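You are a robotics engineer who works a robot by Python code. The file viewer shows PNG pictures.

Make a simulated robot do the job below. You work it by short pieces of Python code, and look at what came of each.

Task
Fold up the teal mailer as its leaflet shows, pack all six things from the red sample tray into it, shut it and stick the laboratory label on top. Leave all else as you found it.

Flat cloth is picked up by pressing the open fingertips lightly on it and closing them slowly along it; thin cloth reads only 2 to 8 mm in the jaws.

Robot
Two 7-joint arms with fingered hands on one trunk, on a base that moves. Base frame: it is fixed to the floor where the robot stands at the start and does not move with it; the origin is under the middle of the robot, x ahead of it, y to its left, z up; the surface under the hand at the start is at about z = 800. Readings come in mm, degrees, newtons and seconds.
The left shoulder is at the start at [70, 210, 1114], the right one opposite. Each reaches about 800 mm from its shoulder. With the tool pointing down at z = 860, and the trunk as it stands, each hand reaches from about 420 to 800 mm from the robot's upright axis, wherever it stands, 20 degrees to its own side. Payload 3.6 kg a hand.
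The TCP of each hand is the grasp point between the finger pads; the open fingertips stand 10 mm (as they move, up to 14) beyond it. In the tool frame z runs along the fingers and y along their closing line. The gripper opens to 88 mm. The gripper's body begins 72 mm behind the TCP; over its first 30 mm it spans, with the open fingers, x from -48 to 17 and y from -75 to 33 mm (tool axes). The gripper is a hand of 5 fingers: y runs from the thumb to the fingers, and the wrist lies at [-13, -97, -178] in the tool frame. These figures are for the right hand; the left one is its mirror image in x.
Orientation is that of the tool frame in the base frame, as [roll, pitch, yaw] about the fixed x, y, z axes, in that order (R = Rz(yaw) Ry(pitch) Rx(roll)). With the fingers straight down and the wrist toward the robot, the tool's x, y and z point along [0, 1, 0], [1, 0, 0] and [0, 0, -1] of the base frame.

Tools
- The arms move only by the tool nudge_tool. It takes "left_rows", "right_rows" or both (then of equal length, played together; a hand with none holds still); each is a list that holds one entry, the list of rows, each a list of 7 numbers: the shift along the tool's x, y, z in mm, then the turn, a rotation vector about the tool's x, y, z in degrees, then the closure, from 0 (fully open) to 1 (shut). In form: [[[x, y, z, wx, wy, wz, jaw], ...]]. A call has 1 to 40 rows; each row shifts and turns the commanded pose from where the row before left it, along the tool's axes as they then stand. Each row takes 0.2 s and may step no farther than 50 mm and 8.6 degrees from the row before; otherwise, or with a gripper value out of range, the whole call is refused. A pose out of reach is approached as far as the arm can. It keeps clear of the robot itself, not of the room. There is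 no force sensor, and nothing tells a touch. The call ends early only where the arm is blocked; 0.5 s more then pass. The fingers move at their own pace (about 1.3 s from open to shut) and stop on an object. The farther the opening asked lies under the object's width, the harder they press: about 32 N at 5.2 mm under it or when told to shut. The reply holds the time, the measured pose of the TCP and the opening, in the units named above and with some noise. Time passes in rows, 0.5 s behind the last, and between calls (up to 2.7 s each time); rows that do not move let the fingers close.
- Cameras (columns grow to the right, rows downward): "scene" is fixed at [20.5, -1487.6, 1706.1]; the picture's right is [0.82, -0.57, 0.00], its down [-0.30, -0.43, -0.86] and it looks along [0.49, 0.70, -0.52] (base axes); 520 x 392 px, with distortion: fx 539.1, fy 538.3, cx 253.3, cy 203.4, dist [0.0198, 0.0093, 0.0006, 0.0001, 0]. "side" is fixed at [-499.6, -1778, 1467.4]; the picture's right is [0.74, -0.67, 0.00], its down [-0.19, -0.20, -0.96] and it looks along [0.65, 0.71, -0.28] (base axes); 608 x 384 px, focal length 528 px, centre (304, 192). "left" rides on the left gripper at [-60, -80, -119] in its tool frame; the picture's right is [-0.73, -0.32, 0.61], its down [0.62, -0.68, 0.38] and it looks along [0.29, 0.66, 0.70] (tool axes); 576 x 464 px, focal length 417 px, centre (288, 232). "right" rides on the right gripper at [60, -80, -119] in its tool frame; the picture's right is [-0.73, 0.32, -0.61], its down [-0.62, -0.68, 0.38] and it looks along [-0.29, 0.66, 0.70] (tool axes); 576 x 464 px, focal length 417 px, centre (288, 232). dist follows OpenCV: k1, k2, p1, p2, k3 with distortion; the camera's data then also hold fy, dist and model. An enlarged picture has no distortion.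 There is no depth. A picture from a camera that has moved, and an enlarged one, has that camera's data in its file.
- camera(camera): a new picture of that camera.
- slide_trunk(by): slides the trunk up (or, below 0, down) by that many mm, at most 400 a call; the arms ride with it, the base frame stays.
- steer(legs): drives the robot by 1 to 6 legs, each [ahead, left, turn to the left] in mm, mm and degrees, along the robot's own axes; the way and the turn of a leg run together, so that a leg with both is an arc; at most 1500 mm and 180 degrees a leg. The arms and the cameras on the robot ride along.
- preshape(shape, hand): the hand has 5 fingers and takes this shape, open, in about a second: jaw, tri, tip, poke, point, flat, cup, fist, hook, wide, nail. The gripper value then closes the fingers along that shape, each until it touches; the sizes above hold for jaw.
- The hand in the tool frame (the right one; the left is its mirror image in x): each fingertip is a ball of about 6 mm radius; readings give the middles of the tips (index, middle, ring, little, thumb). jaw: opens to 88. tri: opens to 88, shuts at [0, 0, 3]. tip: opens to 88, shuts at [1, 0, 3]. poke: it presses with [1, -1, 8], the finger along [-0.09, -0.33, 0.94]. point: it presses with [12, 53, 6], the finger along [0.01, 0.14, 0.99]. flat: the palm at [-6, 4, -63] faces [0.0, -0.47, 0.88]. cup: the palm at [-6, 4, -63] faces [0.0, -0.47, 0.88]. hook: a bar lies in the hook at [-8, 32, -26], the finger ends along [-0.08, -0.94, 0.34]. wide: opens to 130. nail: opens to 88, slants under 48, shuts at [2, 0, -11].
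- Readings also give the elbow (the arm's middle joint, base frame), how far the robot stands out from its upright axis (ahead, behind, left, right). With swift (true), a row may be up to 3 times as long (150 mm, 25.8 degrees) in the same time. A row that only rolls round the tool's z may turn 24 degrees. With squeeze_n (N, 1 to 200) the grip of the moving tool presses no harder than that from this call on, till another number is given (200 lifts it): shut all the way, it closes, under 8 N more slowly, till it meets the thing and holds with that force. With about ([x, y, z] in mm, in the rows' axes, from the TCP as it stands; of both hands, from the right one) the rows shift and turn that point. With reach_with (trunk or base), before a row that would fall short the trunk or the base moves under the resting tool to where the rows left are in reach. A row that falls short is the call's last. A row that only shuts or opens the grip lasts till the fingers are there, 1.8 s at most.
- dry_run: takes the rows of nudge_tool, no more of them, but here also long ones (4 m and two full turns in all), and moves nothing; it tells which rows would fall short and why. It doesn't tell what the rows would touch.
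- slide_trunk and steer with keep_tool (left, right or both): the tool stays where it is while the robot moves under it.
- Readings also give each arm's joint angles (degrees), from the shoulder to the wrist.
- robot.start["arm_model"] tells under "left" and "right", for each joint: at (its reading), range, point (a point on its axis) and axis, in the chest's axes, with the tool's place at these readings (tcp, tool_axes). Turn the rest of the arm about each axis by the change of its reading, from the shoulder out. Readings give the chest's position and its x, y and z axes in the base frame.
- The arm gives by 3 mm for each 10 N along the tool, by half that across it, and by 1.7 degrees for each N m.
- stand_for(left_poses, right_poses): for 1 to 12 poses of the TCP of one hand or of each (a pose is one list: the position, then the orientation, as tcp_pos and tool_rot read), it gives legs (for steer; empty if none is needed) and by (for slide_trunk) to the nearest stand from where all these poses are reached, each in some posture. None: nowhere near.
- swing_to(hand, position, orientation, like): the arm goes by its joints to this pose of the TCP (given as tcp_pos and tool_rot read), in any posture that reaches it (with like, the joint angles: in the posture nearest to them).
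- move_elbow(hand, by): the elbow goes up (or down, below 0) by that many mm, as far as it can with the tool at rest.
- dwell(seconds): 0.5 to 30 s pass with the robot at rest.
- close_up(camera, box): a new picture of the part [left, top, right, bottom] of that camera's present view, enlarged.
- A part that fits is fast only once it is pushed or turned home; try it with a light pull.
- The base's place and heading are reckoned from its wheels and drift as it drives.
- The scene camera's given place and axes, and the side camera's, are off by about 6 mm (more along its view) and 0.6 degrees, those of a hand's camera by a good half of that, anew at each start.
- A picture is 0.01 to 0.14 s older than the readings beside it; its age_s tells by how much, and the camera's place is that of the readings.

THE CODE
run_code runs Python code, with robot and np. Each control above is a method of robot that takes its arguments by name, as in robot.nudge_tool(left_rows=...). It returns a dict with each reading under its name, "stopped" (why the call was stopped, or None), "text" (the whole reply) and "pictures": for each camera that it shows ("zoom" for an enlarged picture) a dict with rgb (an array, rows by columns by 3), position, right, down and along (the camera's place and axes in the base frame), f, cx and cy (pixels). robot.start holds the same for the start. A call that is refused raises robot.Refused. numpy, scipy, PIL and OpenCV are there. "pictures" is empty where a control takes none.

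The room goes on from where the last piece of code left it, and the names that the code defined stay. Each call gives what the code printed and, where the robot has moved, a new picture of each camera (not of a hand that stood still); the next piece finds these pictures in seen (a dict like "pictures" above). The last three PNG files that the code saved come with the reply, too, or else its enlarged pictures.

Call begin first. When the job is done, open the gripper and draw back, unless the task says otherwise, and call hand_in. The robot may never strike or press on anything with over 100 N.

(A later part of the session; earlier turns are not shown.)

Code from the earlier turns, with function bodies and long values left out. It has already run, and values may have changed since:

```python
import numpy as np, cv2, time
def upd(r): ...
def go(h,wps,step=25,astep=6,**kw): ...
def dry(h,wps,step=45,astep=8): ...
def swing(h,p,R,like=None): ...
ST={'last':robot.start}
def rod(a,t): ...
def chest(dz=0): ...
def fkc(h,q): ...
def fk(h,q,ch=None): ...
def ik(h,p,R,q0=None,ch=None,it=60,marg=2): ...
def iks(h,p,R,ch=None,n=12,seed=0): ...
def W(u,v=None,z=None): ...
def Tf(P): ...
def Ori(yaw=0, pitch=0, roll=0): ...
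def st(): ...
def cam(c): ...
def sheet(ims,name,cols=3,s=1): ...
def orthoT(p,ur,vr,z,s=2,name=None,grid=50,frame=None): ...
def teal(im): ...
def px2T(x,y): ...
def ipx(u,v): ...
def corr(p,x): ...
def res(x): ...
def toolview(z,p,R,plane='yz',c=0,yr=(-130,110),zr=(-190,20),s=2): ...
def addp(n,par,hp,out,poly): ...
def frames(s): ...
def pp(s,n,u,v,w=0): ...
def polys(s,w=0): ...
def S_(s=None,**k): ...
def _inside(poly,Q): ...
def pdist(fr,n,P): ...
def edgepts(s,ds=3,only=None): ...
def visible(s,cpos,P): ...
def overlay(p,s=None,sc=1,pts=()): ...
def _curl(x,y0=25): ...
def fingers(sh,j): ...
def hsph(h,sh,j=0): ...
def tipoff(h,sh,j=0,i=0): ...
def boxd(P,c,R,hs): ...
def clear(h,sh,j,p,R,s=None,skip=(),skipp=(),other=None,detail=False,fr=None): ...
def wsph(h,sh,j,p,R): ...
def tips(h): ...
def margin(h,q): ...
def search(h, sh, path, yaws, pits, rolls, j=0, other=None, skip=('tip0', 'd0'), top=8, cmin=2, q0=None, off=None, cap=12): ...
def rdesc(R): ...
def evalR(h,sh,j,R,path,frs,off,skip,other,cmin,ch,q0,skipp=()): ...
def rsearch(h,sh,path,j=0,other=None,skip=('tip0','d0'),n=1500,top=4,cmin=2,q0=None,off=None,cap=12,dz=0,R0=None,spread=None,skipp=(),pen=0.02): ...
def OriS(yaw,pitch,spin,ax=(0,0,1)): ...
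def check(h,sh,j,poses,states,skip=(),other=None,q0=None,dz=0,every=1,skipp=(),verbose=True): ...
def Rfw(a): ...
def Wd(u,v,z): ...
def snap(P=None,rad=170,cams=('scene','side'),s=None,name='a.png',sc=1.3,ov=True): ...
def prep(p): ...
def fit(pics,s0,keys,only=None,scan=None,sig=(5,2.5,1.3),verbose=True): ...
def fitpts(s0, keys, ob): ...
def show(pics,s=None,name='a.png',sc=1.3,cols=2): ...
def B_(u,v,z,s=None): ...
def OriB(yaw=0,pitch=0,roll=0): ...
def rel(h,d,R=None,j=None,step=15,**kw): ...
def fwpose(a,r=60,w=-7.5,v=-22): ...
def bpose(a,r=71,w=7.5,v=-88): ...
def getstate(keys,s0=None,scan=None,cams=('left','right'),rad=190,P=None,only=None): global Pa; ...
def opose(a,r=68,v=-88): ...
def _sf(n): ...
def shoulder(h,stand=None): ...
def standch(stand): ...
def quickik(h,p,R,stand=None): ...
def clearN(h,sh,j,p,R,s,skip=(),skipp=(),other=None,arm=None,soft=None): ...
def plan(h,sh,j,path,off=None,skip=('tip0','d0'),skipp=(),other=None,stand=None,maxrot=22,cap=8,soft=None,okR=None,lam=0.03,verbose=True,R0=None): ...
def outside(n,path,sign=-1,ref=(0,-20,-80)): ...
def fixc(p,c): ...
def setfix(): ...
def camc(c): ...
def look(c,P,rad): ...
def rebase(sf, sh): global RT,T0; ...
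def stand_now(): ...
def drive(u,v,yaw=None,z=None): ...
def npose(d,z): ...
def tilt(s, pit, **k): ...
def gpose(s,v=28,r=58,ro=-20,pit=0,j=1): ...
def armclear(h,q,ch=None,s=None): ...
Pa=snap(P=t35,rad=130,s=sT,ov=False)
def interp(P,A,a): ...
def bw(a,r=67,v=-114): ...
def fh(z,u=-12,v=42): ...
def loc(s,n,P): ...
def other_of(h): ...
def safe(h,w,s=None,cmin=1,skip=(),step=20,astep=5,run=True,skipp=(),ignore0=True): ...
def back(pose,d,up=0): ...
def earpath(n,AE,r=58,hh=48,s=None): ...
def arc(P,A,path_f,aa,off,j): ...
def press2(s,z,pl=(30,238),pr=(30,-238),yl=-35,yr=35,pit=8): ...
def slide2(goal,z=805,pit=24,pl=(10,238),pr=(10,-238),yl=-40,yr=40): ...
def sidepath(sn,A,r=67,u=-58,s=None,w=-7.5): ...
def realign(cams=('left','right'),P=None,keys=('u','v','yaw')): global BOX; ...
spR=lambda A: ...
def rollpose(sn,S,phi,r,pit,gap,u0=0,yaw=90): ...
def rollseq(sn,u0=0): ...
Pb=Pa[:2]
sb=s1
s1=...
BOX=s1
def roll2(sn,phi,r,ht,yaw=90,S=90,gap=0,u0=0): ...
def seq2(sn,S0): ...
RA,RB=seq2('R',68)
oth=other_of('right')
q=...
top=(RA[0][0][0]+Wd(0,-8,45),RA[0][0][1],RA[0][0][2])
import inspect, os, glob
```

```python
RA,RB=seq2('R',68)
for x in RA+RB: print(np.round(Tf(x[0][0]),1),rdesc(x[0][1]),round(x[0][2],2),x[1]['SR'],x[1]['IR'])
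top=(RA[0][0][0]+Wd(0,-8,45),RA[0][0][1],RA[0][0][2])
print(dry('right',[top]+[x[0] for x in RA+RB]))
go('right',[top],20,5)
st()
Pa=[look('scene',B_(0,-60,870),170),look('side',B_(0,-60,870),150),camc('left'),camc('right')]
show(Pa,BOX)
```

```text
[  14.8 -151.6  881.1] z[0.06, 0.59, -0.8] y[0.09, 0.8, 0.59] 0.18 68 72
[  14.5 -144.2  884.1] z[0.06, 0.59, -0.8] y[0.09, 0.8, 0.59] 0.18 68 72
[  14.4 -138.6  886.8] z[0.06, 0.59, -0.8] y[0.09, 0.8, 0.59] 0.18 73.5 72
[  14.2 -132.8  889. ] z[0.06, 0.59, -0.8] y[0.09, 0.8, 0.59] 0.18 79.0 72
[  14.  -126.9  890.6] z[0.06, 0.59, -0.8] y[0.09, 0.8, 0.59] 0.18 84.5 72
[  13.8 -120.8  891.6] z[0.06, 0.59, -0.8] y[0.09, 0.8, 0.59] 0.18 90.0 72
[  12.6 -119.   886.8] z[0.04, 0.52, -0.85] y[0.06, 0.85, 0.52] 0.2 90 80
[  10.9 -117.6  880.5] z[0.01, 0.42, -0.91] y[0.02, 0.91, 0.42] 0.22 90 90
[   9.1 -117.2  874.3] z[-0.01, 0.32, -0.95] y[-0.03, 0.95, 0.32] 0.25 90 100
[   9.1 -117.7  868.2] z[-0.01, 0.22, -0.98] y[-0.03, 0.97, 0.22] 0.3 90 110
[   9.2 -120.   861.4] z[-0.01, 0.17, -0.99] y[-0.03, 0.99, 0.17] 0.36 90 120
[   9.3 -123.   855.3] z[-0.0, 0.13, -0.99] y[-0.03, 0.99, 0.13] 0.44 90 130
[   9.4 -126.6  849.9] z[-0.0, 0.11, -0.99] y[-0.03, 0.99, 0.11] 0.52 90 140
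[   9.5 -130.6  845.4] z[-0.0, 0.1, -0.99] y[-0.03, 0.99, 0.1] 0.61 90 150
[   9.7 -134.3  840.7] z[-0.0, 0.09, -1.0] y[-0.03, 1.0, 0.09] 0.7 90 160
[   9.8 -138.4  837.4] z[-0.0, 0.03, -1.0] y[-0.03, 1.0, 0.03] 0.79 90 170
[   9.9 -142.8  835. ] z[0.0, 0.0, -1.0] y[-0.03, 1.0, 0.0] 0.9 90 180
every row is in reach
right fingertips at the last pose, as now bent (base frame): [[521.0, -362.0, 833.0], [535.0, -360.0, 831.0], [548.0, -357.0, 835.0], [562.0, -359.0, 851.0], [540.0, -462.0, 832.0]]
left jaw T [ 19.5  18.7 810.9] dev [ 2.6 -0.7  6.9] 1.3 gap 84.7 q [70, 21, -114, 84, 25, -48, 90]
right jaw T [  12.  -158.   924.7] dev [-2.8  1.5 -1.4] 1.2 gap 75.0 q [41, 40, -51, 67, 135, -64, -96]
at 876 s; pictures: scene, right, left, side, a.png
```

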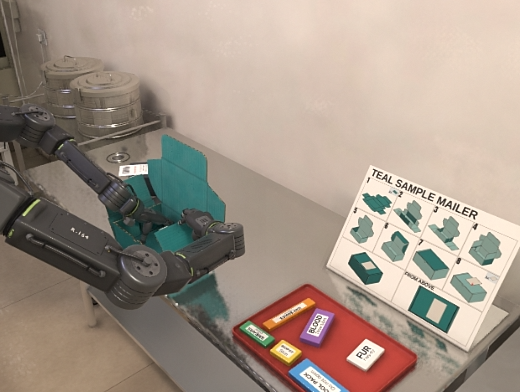

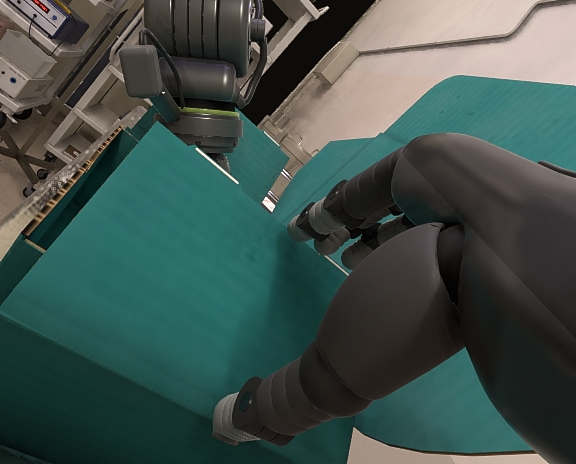

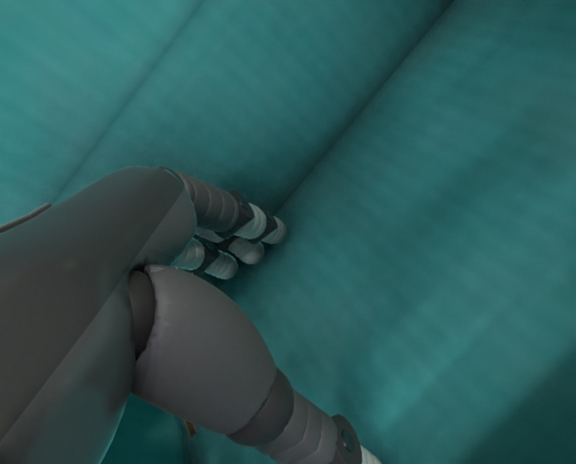

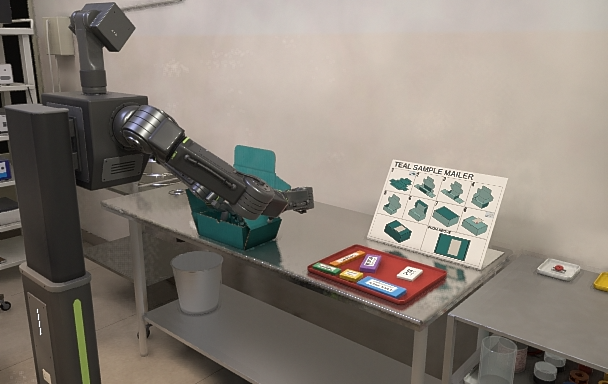

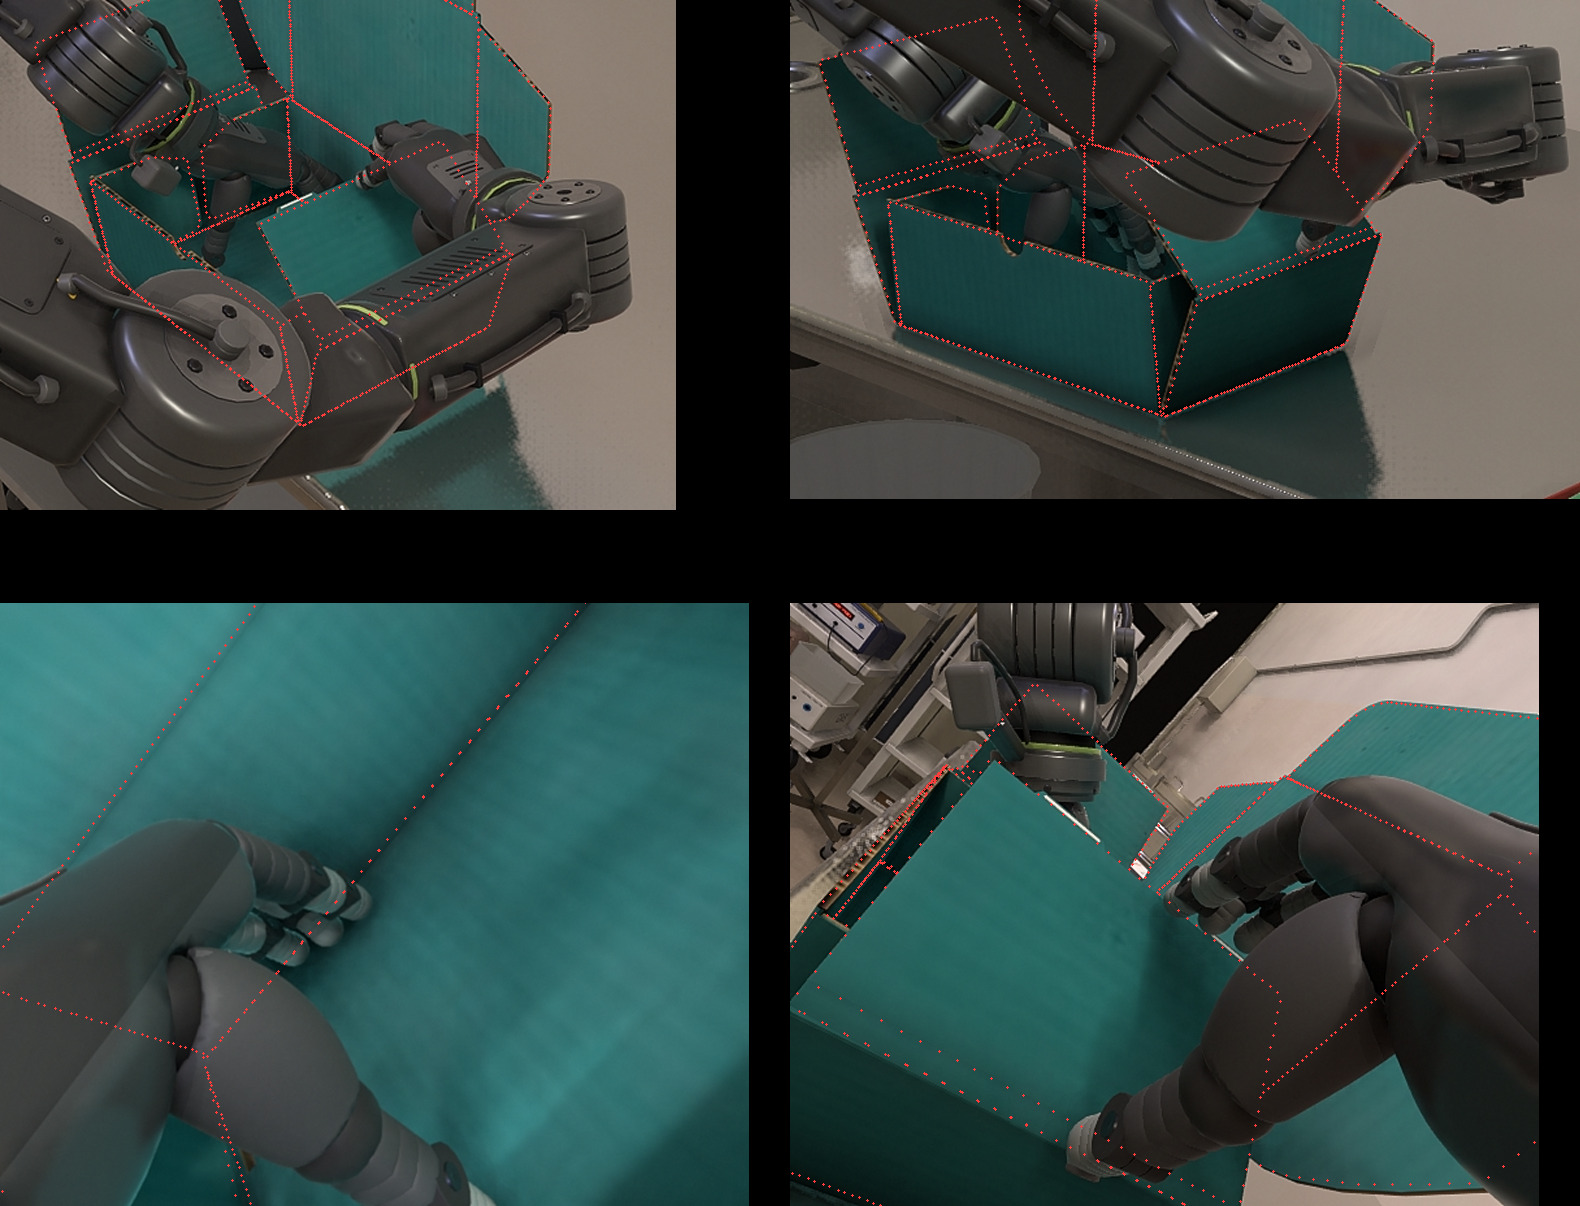

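```python
go('right',[RA[0][0]],10,4)
st()
s1=getstate(['SR','IR'],scan={'IR':range(60,115,2)},cams=('right',),P=B_(0,-60,870),rad=170)
show(Pa,s1)
```

```text
left jaw T [ 19.4  18.6 810.8] dev [ 2.5 -0.8  6.8] 1.3 gap 84.0 q [70, 21, -114, 84, 25, -48, 90]
right jaw T [  13.  -150.3  879.7] dev [-1.7  1.3 -1.4] 1.3 gap 72.8 q [39, 34, -51, 57, 134, -66, -103]
{'SR': 70.34, 'IR': 111.31} 923
at 878 s; pictures: scene, right, side, a.png
```

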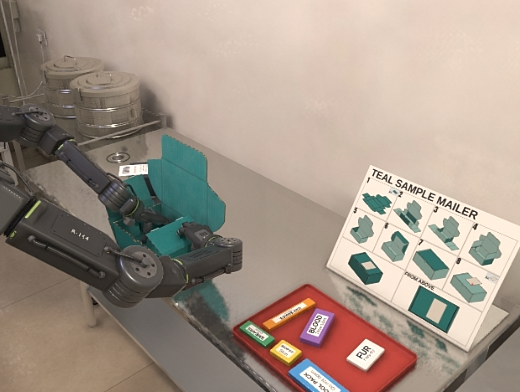

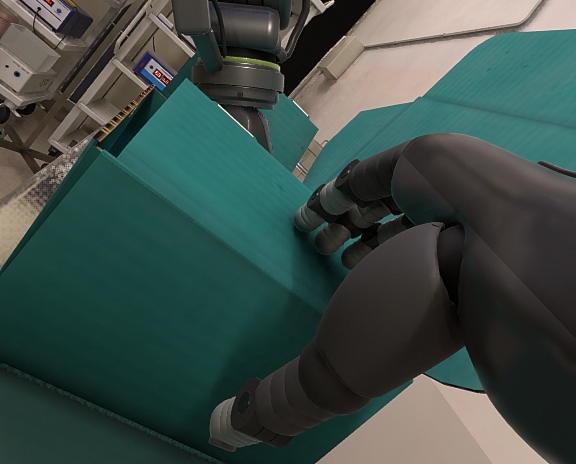

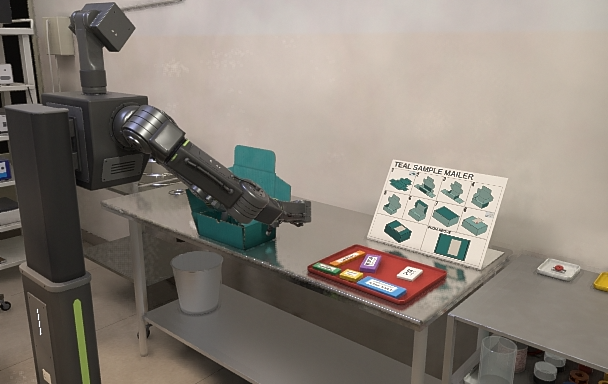

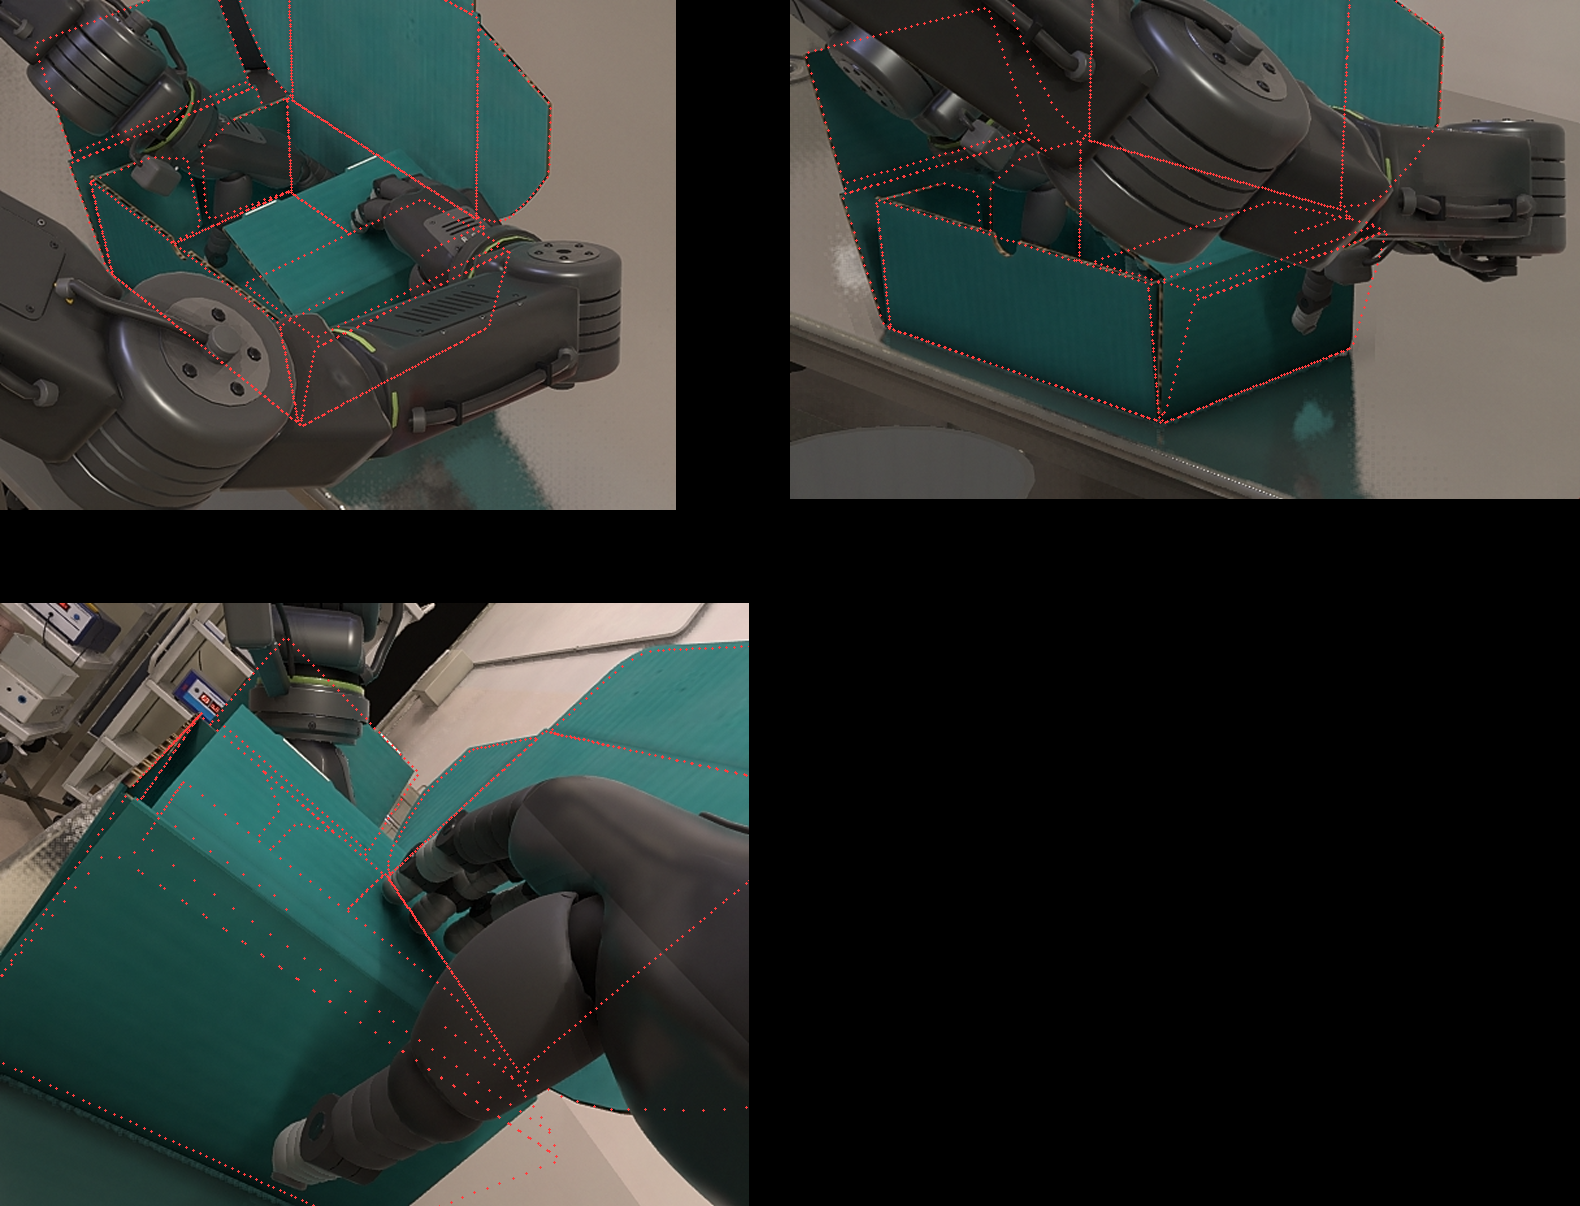

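```python
go('right',[x[0] for x in RA[1:]],6,3)
st()
go('right',[x[0] for x in RB[:4]],5,3)
st()
s1=getstate(['SR','IR'],S_(BOX,SR=90,IR=110),scan={'IR':range(80,135,2)},cams=('right',),P=B_(0,-60,870),rad=170)
show(Pa,s1)
```

```text
left jaw T [ 19.2  18.5 810.9] dev [ 2.3 -0.9  6.9] 1.4 gap 78.5 q [70, 21, -114, 84, 25, -48, 90]
right jaw T [  11.5 -119.1  891.1] dev [-2.3  1.7 -0.5] 1.2 gap 72.2 q [39, 33, -51, 63, 131, -61, -98]
left jaw T [ 20.   19.5 810.5] dev [3.1 0.1 6.5] 1.4 gap 81.1 q [70, 21, -114, 84, 25, -48, 90]
right jaw T [   5.9 -115.7  868.3] dev [-3.2  2.   0.1] 1.3 gap 46.1 q [51, 33, -67, 67, 113, -59, -82]
{'SR': 96.76, 'IR': 105.7} 590
at 884 s; pictures: scene, right, left, side, a.png
```

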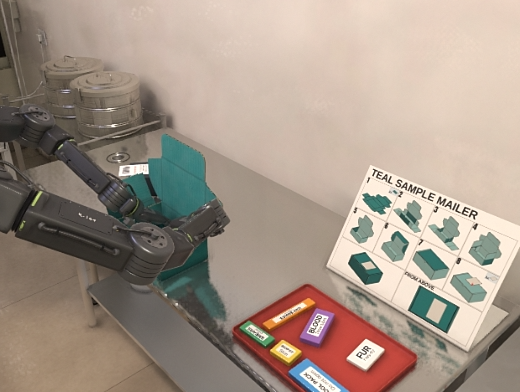

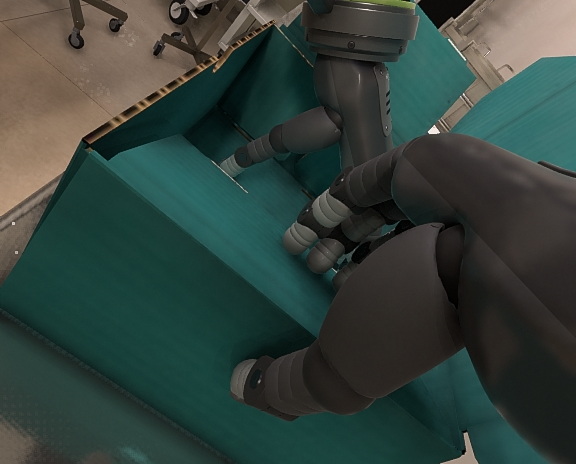

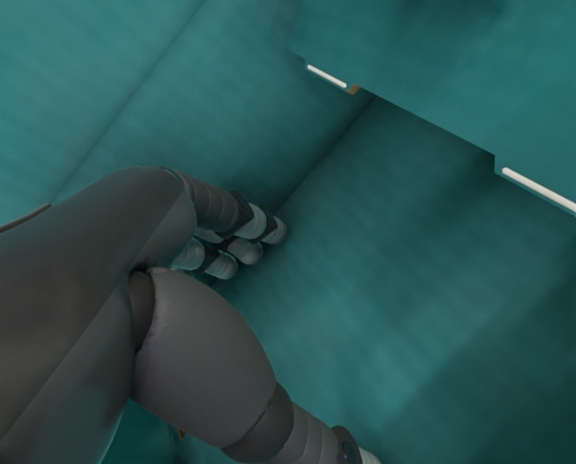

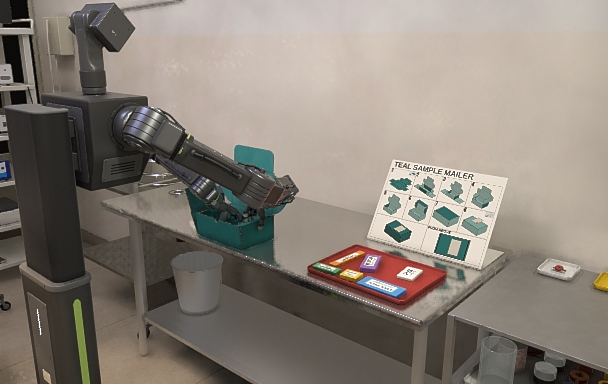

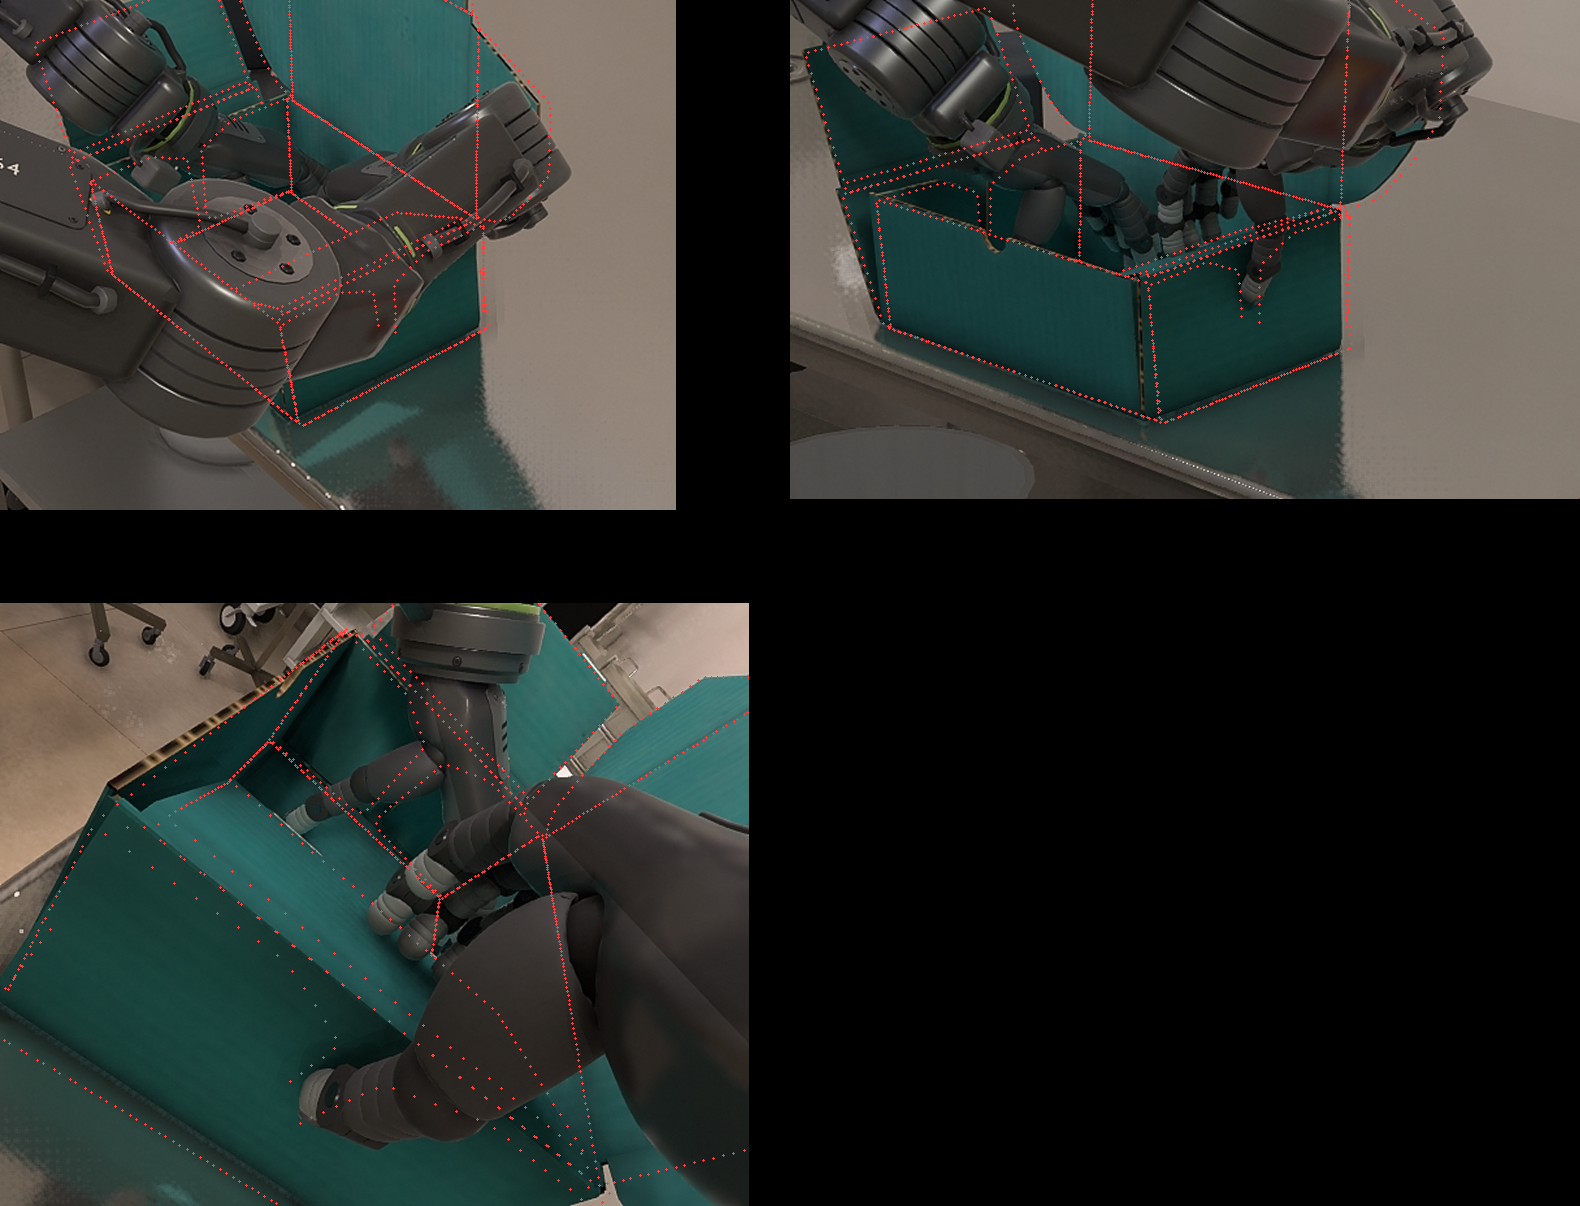

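```python
upd(robot.dwell(seconds=.6));st();print(tips('right'))
s1=getstate(['u','v','yaw','SR','IR','F','B'],S_(BOX,SR=90,IR=115,v=BOX['v']+6),scan={'IR':range(90,140,2)},cams=('left','right',),P=B_(0,-60,870),rad=170)
show(Pa,s1)
```

```text
left jaw T [ 19.7  19.3 810.5] dev [ 2.8 -0.1  6.5] 1.2 gap 77.4 q [70, 21, -114, 84, 25, -48, 90]
right jaw T [   6.2 -115.3  868.8] dev [-3.   2.4  0.6] 1.3 gap 45.9 q [51, 33, -67, 67, 113, -59, -82]
[[ 518.92 -358.85  872.28]
 [ 532.78 -357.52  870.84]
 [ 547.84 -361.28  875.42]
 [ 561.18 -360.91  884.9 ]
 [ 531.48 -415.39  858.41]]
{'u': 5.71, 'v': -20.34, 'yaw': -0.03, 'SR': 90.14, 'IR': 114.02, 'F': 87.54, 'B': 87.17} 1026
at 887 s; pictures: scene, left, side, a.png
```

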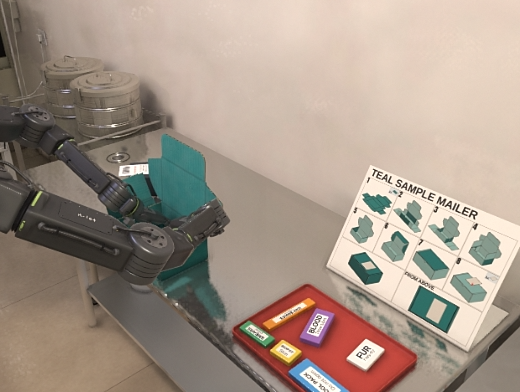

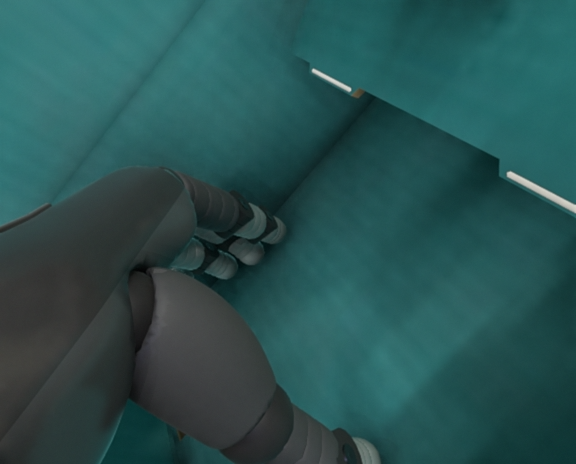

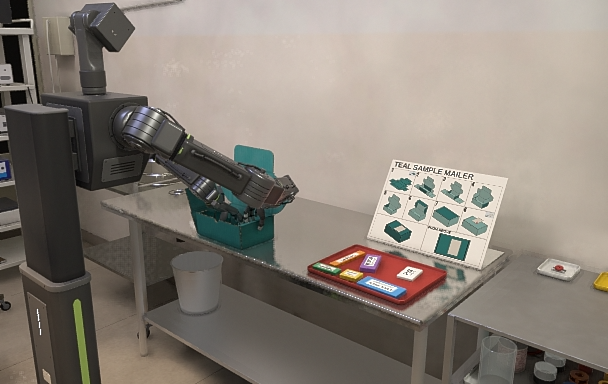

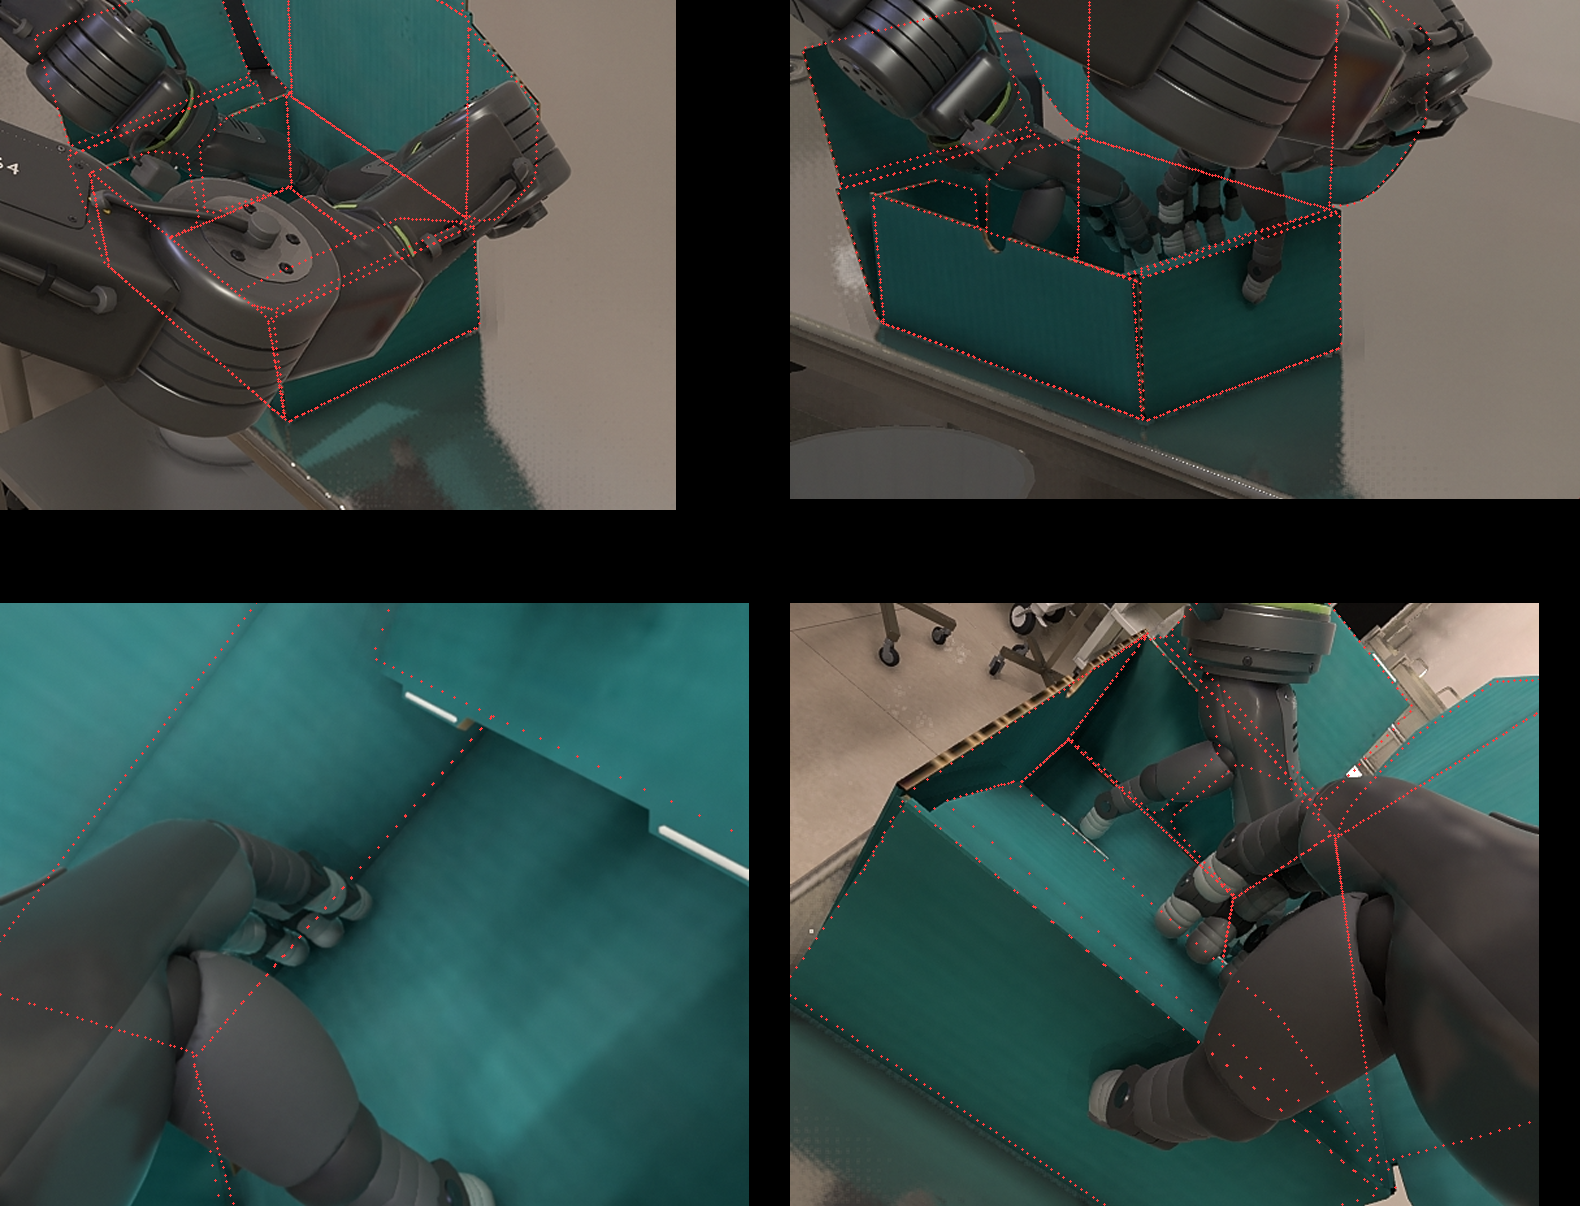

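```python
BOX.update(s1)
_,RB=seq2('R',90)
w=[(x[0][0]+Wd(2,-4,0),x[0][1],x[0][2]) for x in RB]
for k in (4,5,6,7):
    go('right',[w[k]],4,3);print(80+10*k,round(w[k][2],2),88*(1-w[k][2]));st()
    print(np.round([Tf(t)-[BOX['u'],BOX['v'],0] for t in tips('right')],1)[[0,1,4]])
s1=getstate(['u','v','yaw','SR','IR','F','B'],S_(BOX,SR=90,IR=150),scan={'IR':range(120,180,2)},cams=('left','right',),P=B_(0,-60,870),rad=170)
show(Pa,s1)
```

```text
120 0.36 56.29572799262942
left jaw T [ 19.7  19.1 810.7] dev [ 2.8 -0.3  6.7] 1.2 gap 76.5 q [70, 21, -114, 84, 25, -48, 90]
right jaw T [   6.2 -113.   862.5] dev [-1.4  3.6  1.1] 1.7 gap 57.7 q [51, 33, -69, 69, 109, -56, -78]
[[  -4.   -58.7  864.8]
 [   9.6  -58.5  865.7]
 [   1.1 -125.3  852.7]]
130 0.44 49.66730314107334
left jaw T [ 19.7  19.3 810.5] dev [ 2.8 -0.1  6.5] 1.1 gap 76.2 q [70, 21, -114, 84, 26, -48, 90]
right jaw T [   5.3 -115.1  856.3] dev [-2.3  4.6  1. ] 1.4 gap 46.1 q [53, 34, -72, 69, 109, -55, -76]
[[  -5.5  -64.5  857.9]
 [   8.3  -63.6  857.5]
 [  -0.2 -120.6  850.4]]
140 0.52 42.2672714517992
left jaw T [ 19.6  19.4 810.7] dev [ 2.7 -0.   6.7] 1.2 gap 76.8 q [70, 21, -114, 84, 25, -48, 90]
right jaw T [   5.8 -118.8  849.5] dev [-1.9  4.4 -0.4] 1.5 gap 42.5 q [53, 33, -73, 68, 108, -55, -76]
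[[  -5.   -70.5  850.1]
 [   8.5  -71.   849.9]
 [   0.4 -124.5  844.2]]
150 0.61 34.283272298142315
left jaw T [ 18.8  18.2 811.5] dev [ 1.9 -1.2  7.5] 1.1 gap 76.5 q [70, 21, -114, 84, 26, -48, 89]
right jaw T [   6.2 -125.8  844.3] dev [-1.4  1.4 -1.1] 1.5 gap 30.2 q [53, 33, -73, 67, 108, -55, -77]
[[  -4.7  -84.4  842.6]
 [   9.5  -82.9  844. ]
 [   0.2 -123.1  840. ]]
{'u': 5.31, 'v': -20.68, 'yaw': -0.03, 'SR': 90.66, 'IR': 147.88, 'F': 87.6, 'B': 86.94} 1047
at 894 s; pictures: scene, right, side, a.png
```

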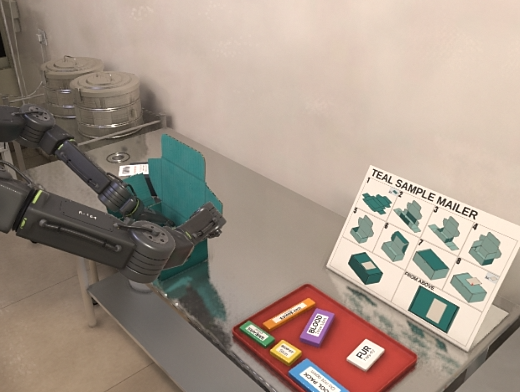

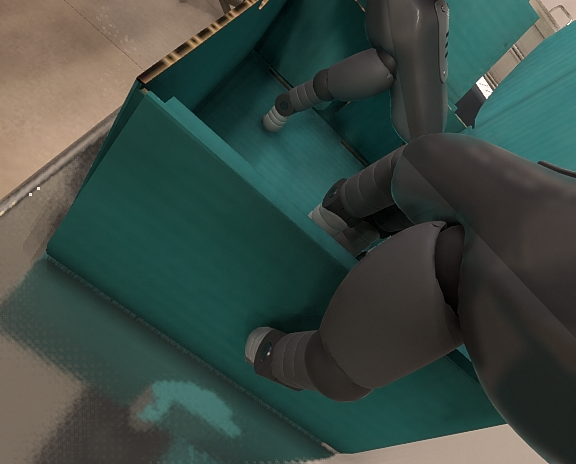

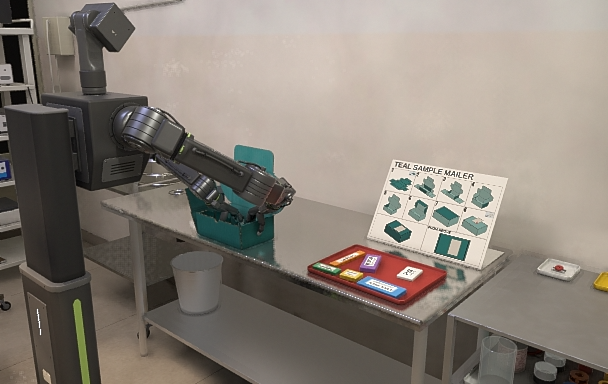

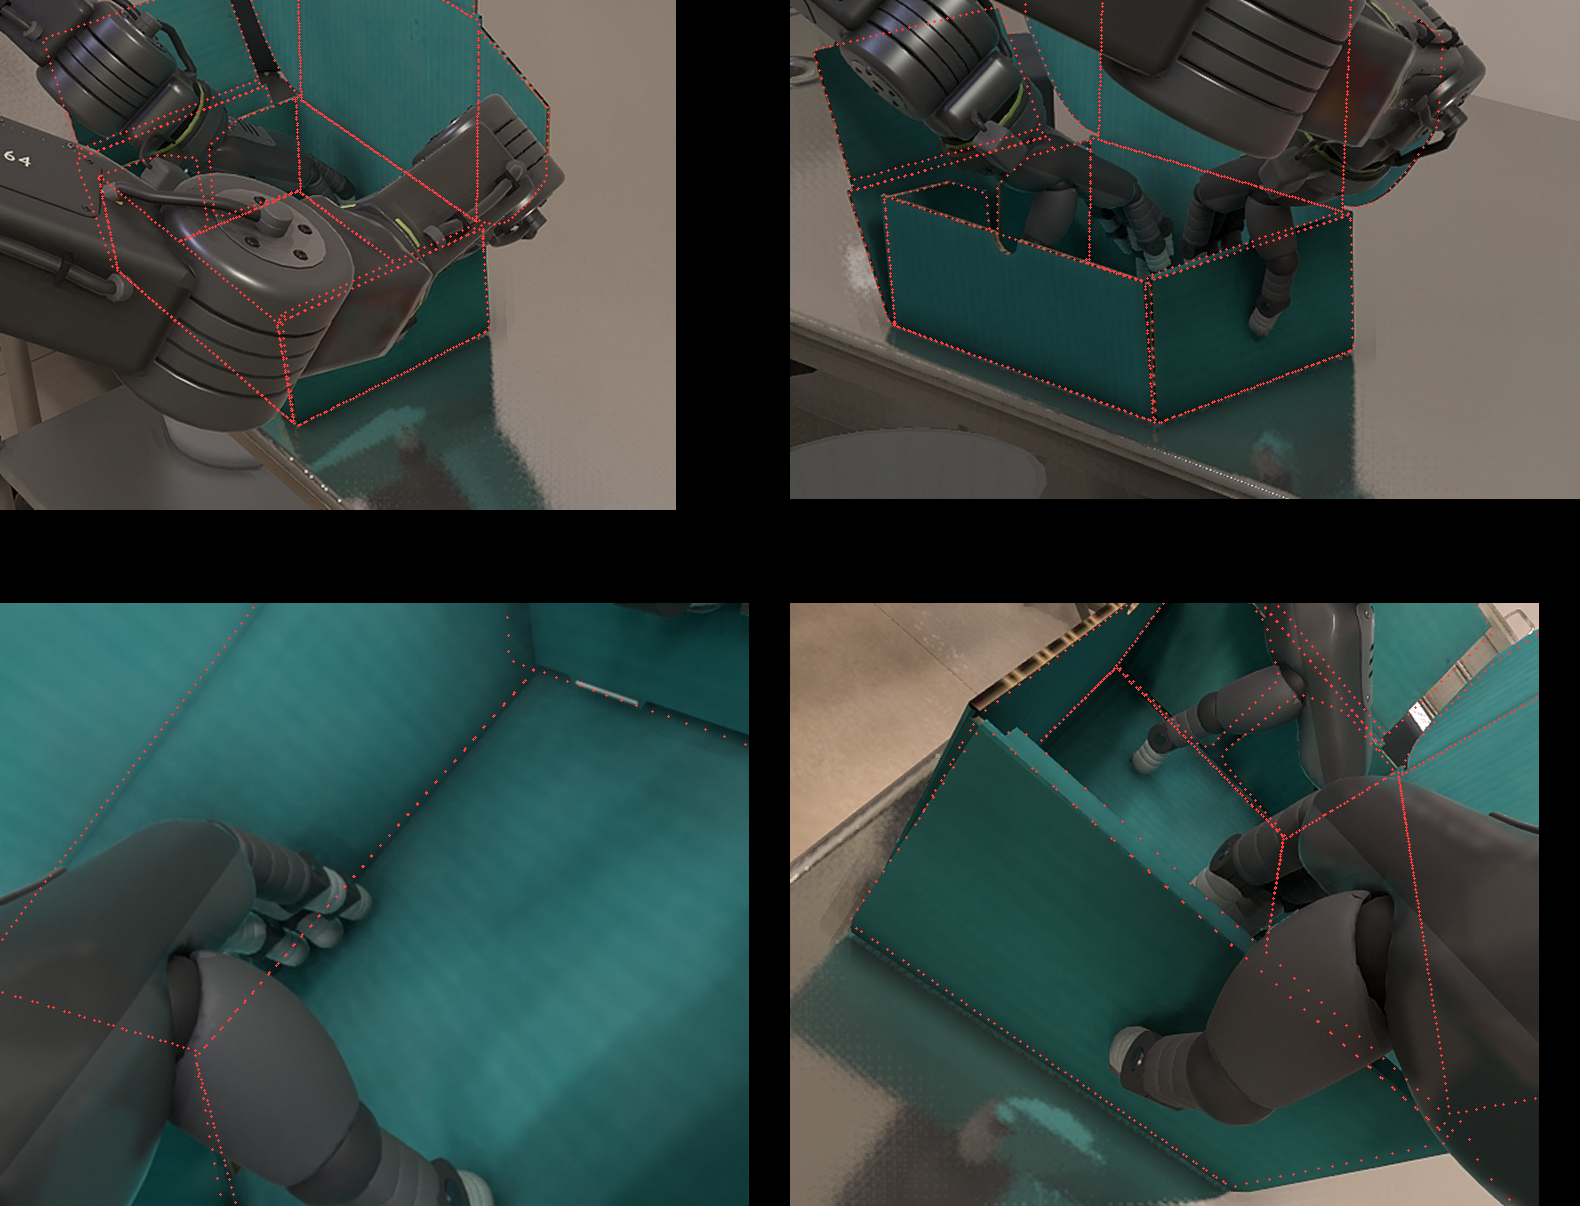

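```python
BOX.update(s1)
w=[(x[0][0]+Wd(2,-1,0),x[0][1],x[0][2]) for x in RB]
for k in (8,9,10):
    go('right',[w[k]],4,3);print(80+10*k,round(w[k][2],2),88*(1-w[k][2]));st()
    print(np.round([Tf(t)-[BOX['u'],BOX['v'],0] for t in tips('right')],1)[[0,1,4]])
go('right',[(None,None,1.0)]);upd(robot.dwell(seconds=1));st()
print(np.round([Tf(t)-[BOX['u'],BOX['v'],0] for t in tips('right')],1)[[0,1,4]])
s1=getstate(['u','v','yaw','SR','IR','F','B'],S_(BOX,SR=90,IR=178),cams=('left','right',),P=B_(0,-60,870),rad=170)
show(Pa,s1)
```

```text
160 0.7 26.57640572282584
left jaw T [ 18.7  18.4 811.7] dev [ 1.8 -1.   7.7] 1.3 gap 76.6 q [70, 20, -114, 84, 26, -48, 90]
right jaw T [   5.5 -124.9  841.4] dev [-2.1  3.   0.7] 1.4 gap 22.6 q [53, 33, -73, 67, 107, -55, -76]
[[  -5.1  -87.4  839.8]
 [   9.5  -86.1  840.2]
 [   0.3 -119.3  838.1]]
170 0.79 18.113620263249445
left jaw T [ 19.9  18.5 810.9] dev [ 3.  -0.8  6.9] 1.3 gap 78.9 q [70, 20, -114, 84, 26, -48, 90]
right jaw T [   5.3 -127.8  839.6] dev [-2.3  4.2  2.2] 1.9 gap 20.0 q [54, 33, -75, 68, 104, -55, -74]
[[  -5.4  -90.4  837.1]
 [   8.9  -90.3  837.7]
 [   0.1 -120.   837.2]]
180 0.9 9.199999999999918
left jaw T [ 19.6  18.4 810.7] dev [ 2.7 -1.   6.7] 1.1 gap 81.8 q [70, 20, -114, 83, 26, -48, 89]
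right jaw T [   7.1 -129.2  839.2] dev [-0.6  7.2  4.2] 2.3 gap 20.0 q [55, 33, -76, 68, 103, -55, -73]
[[  -3.7  -91.9  836.3]
 [  10.2  -91.4  837.5]
 [   2.  -121.5  837. ]]
left jaw T [ 19.7  19.4 811.2] dev [ 2.8 -0.   7.2] 1.3 gap 81.8 q [70, 20, -114, 84, 26, -48, 89]
right jaw T [   7.1 -129.3  839.2] dev [-0.6  7.1  4.2] 2.1 gap 20.0 q [55, 33, -76, 68, 103, -55, -73]
[[  -3.7  -92.   836.3]
 [  10.   -90.5  837.7]
 [   1.9 -121.6  837.1]]
{'u': 5.12, 'v': -21.39, 'yaw': -0.3, 'SR': 89.49, 'IR': 178.16, 'F': 87.37, 'B': 86.93} 1048
at 901 s; pictures: scene, right, left, side, a.png
```

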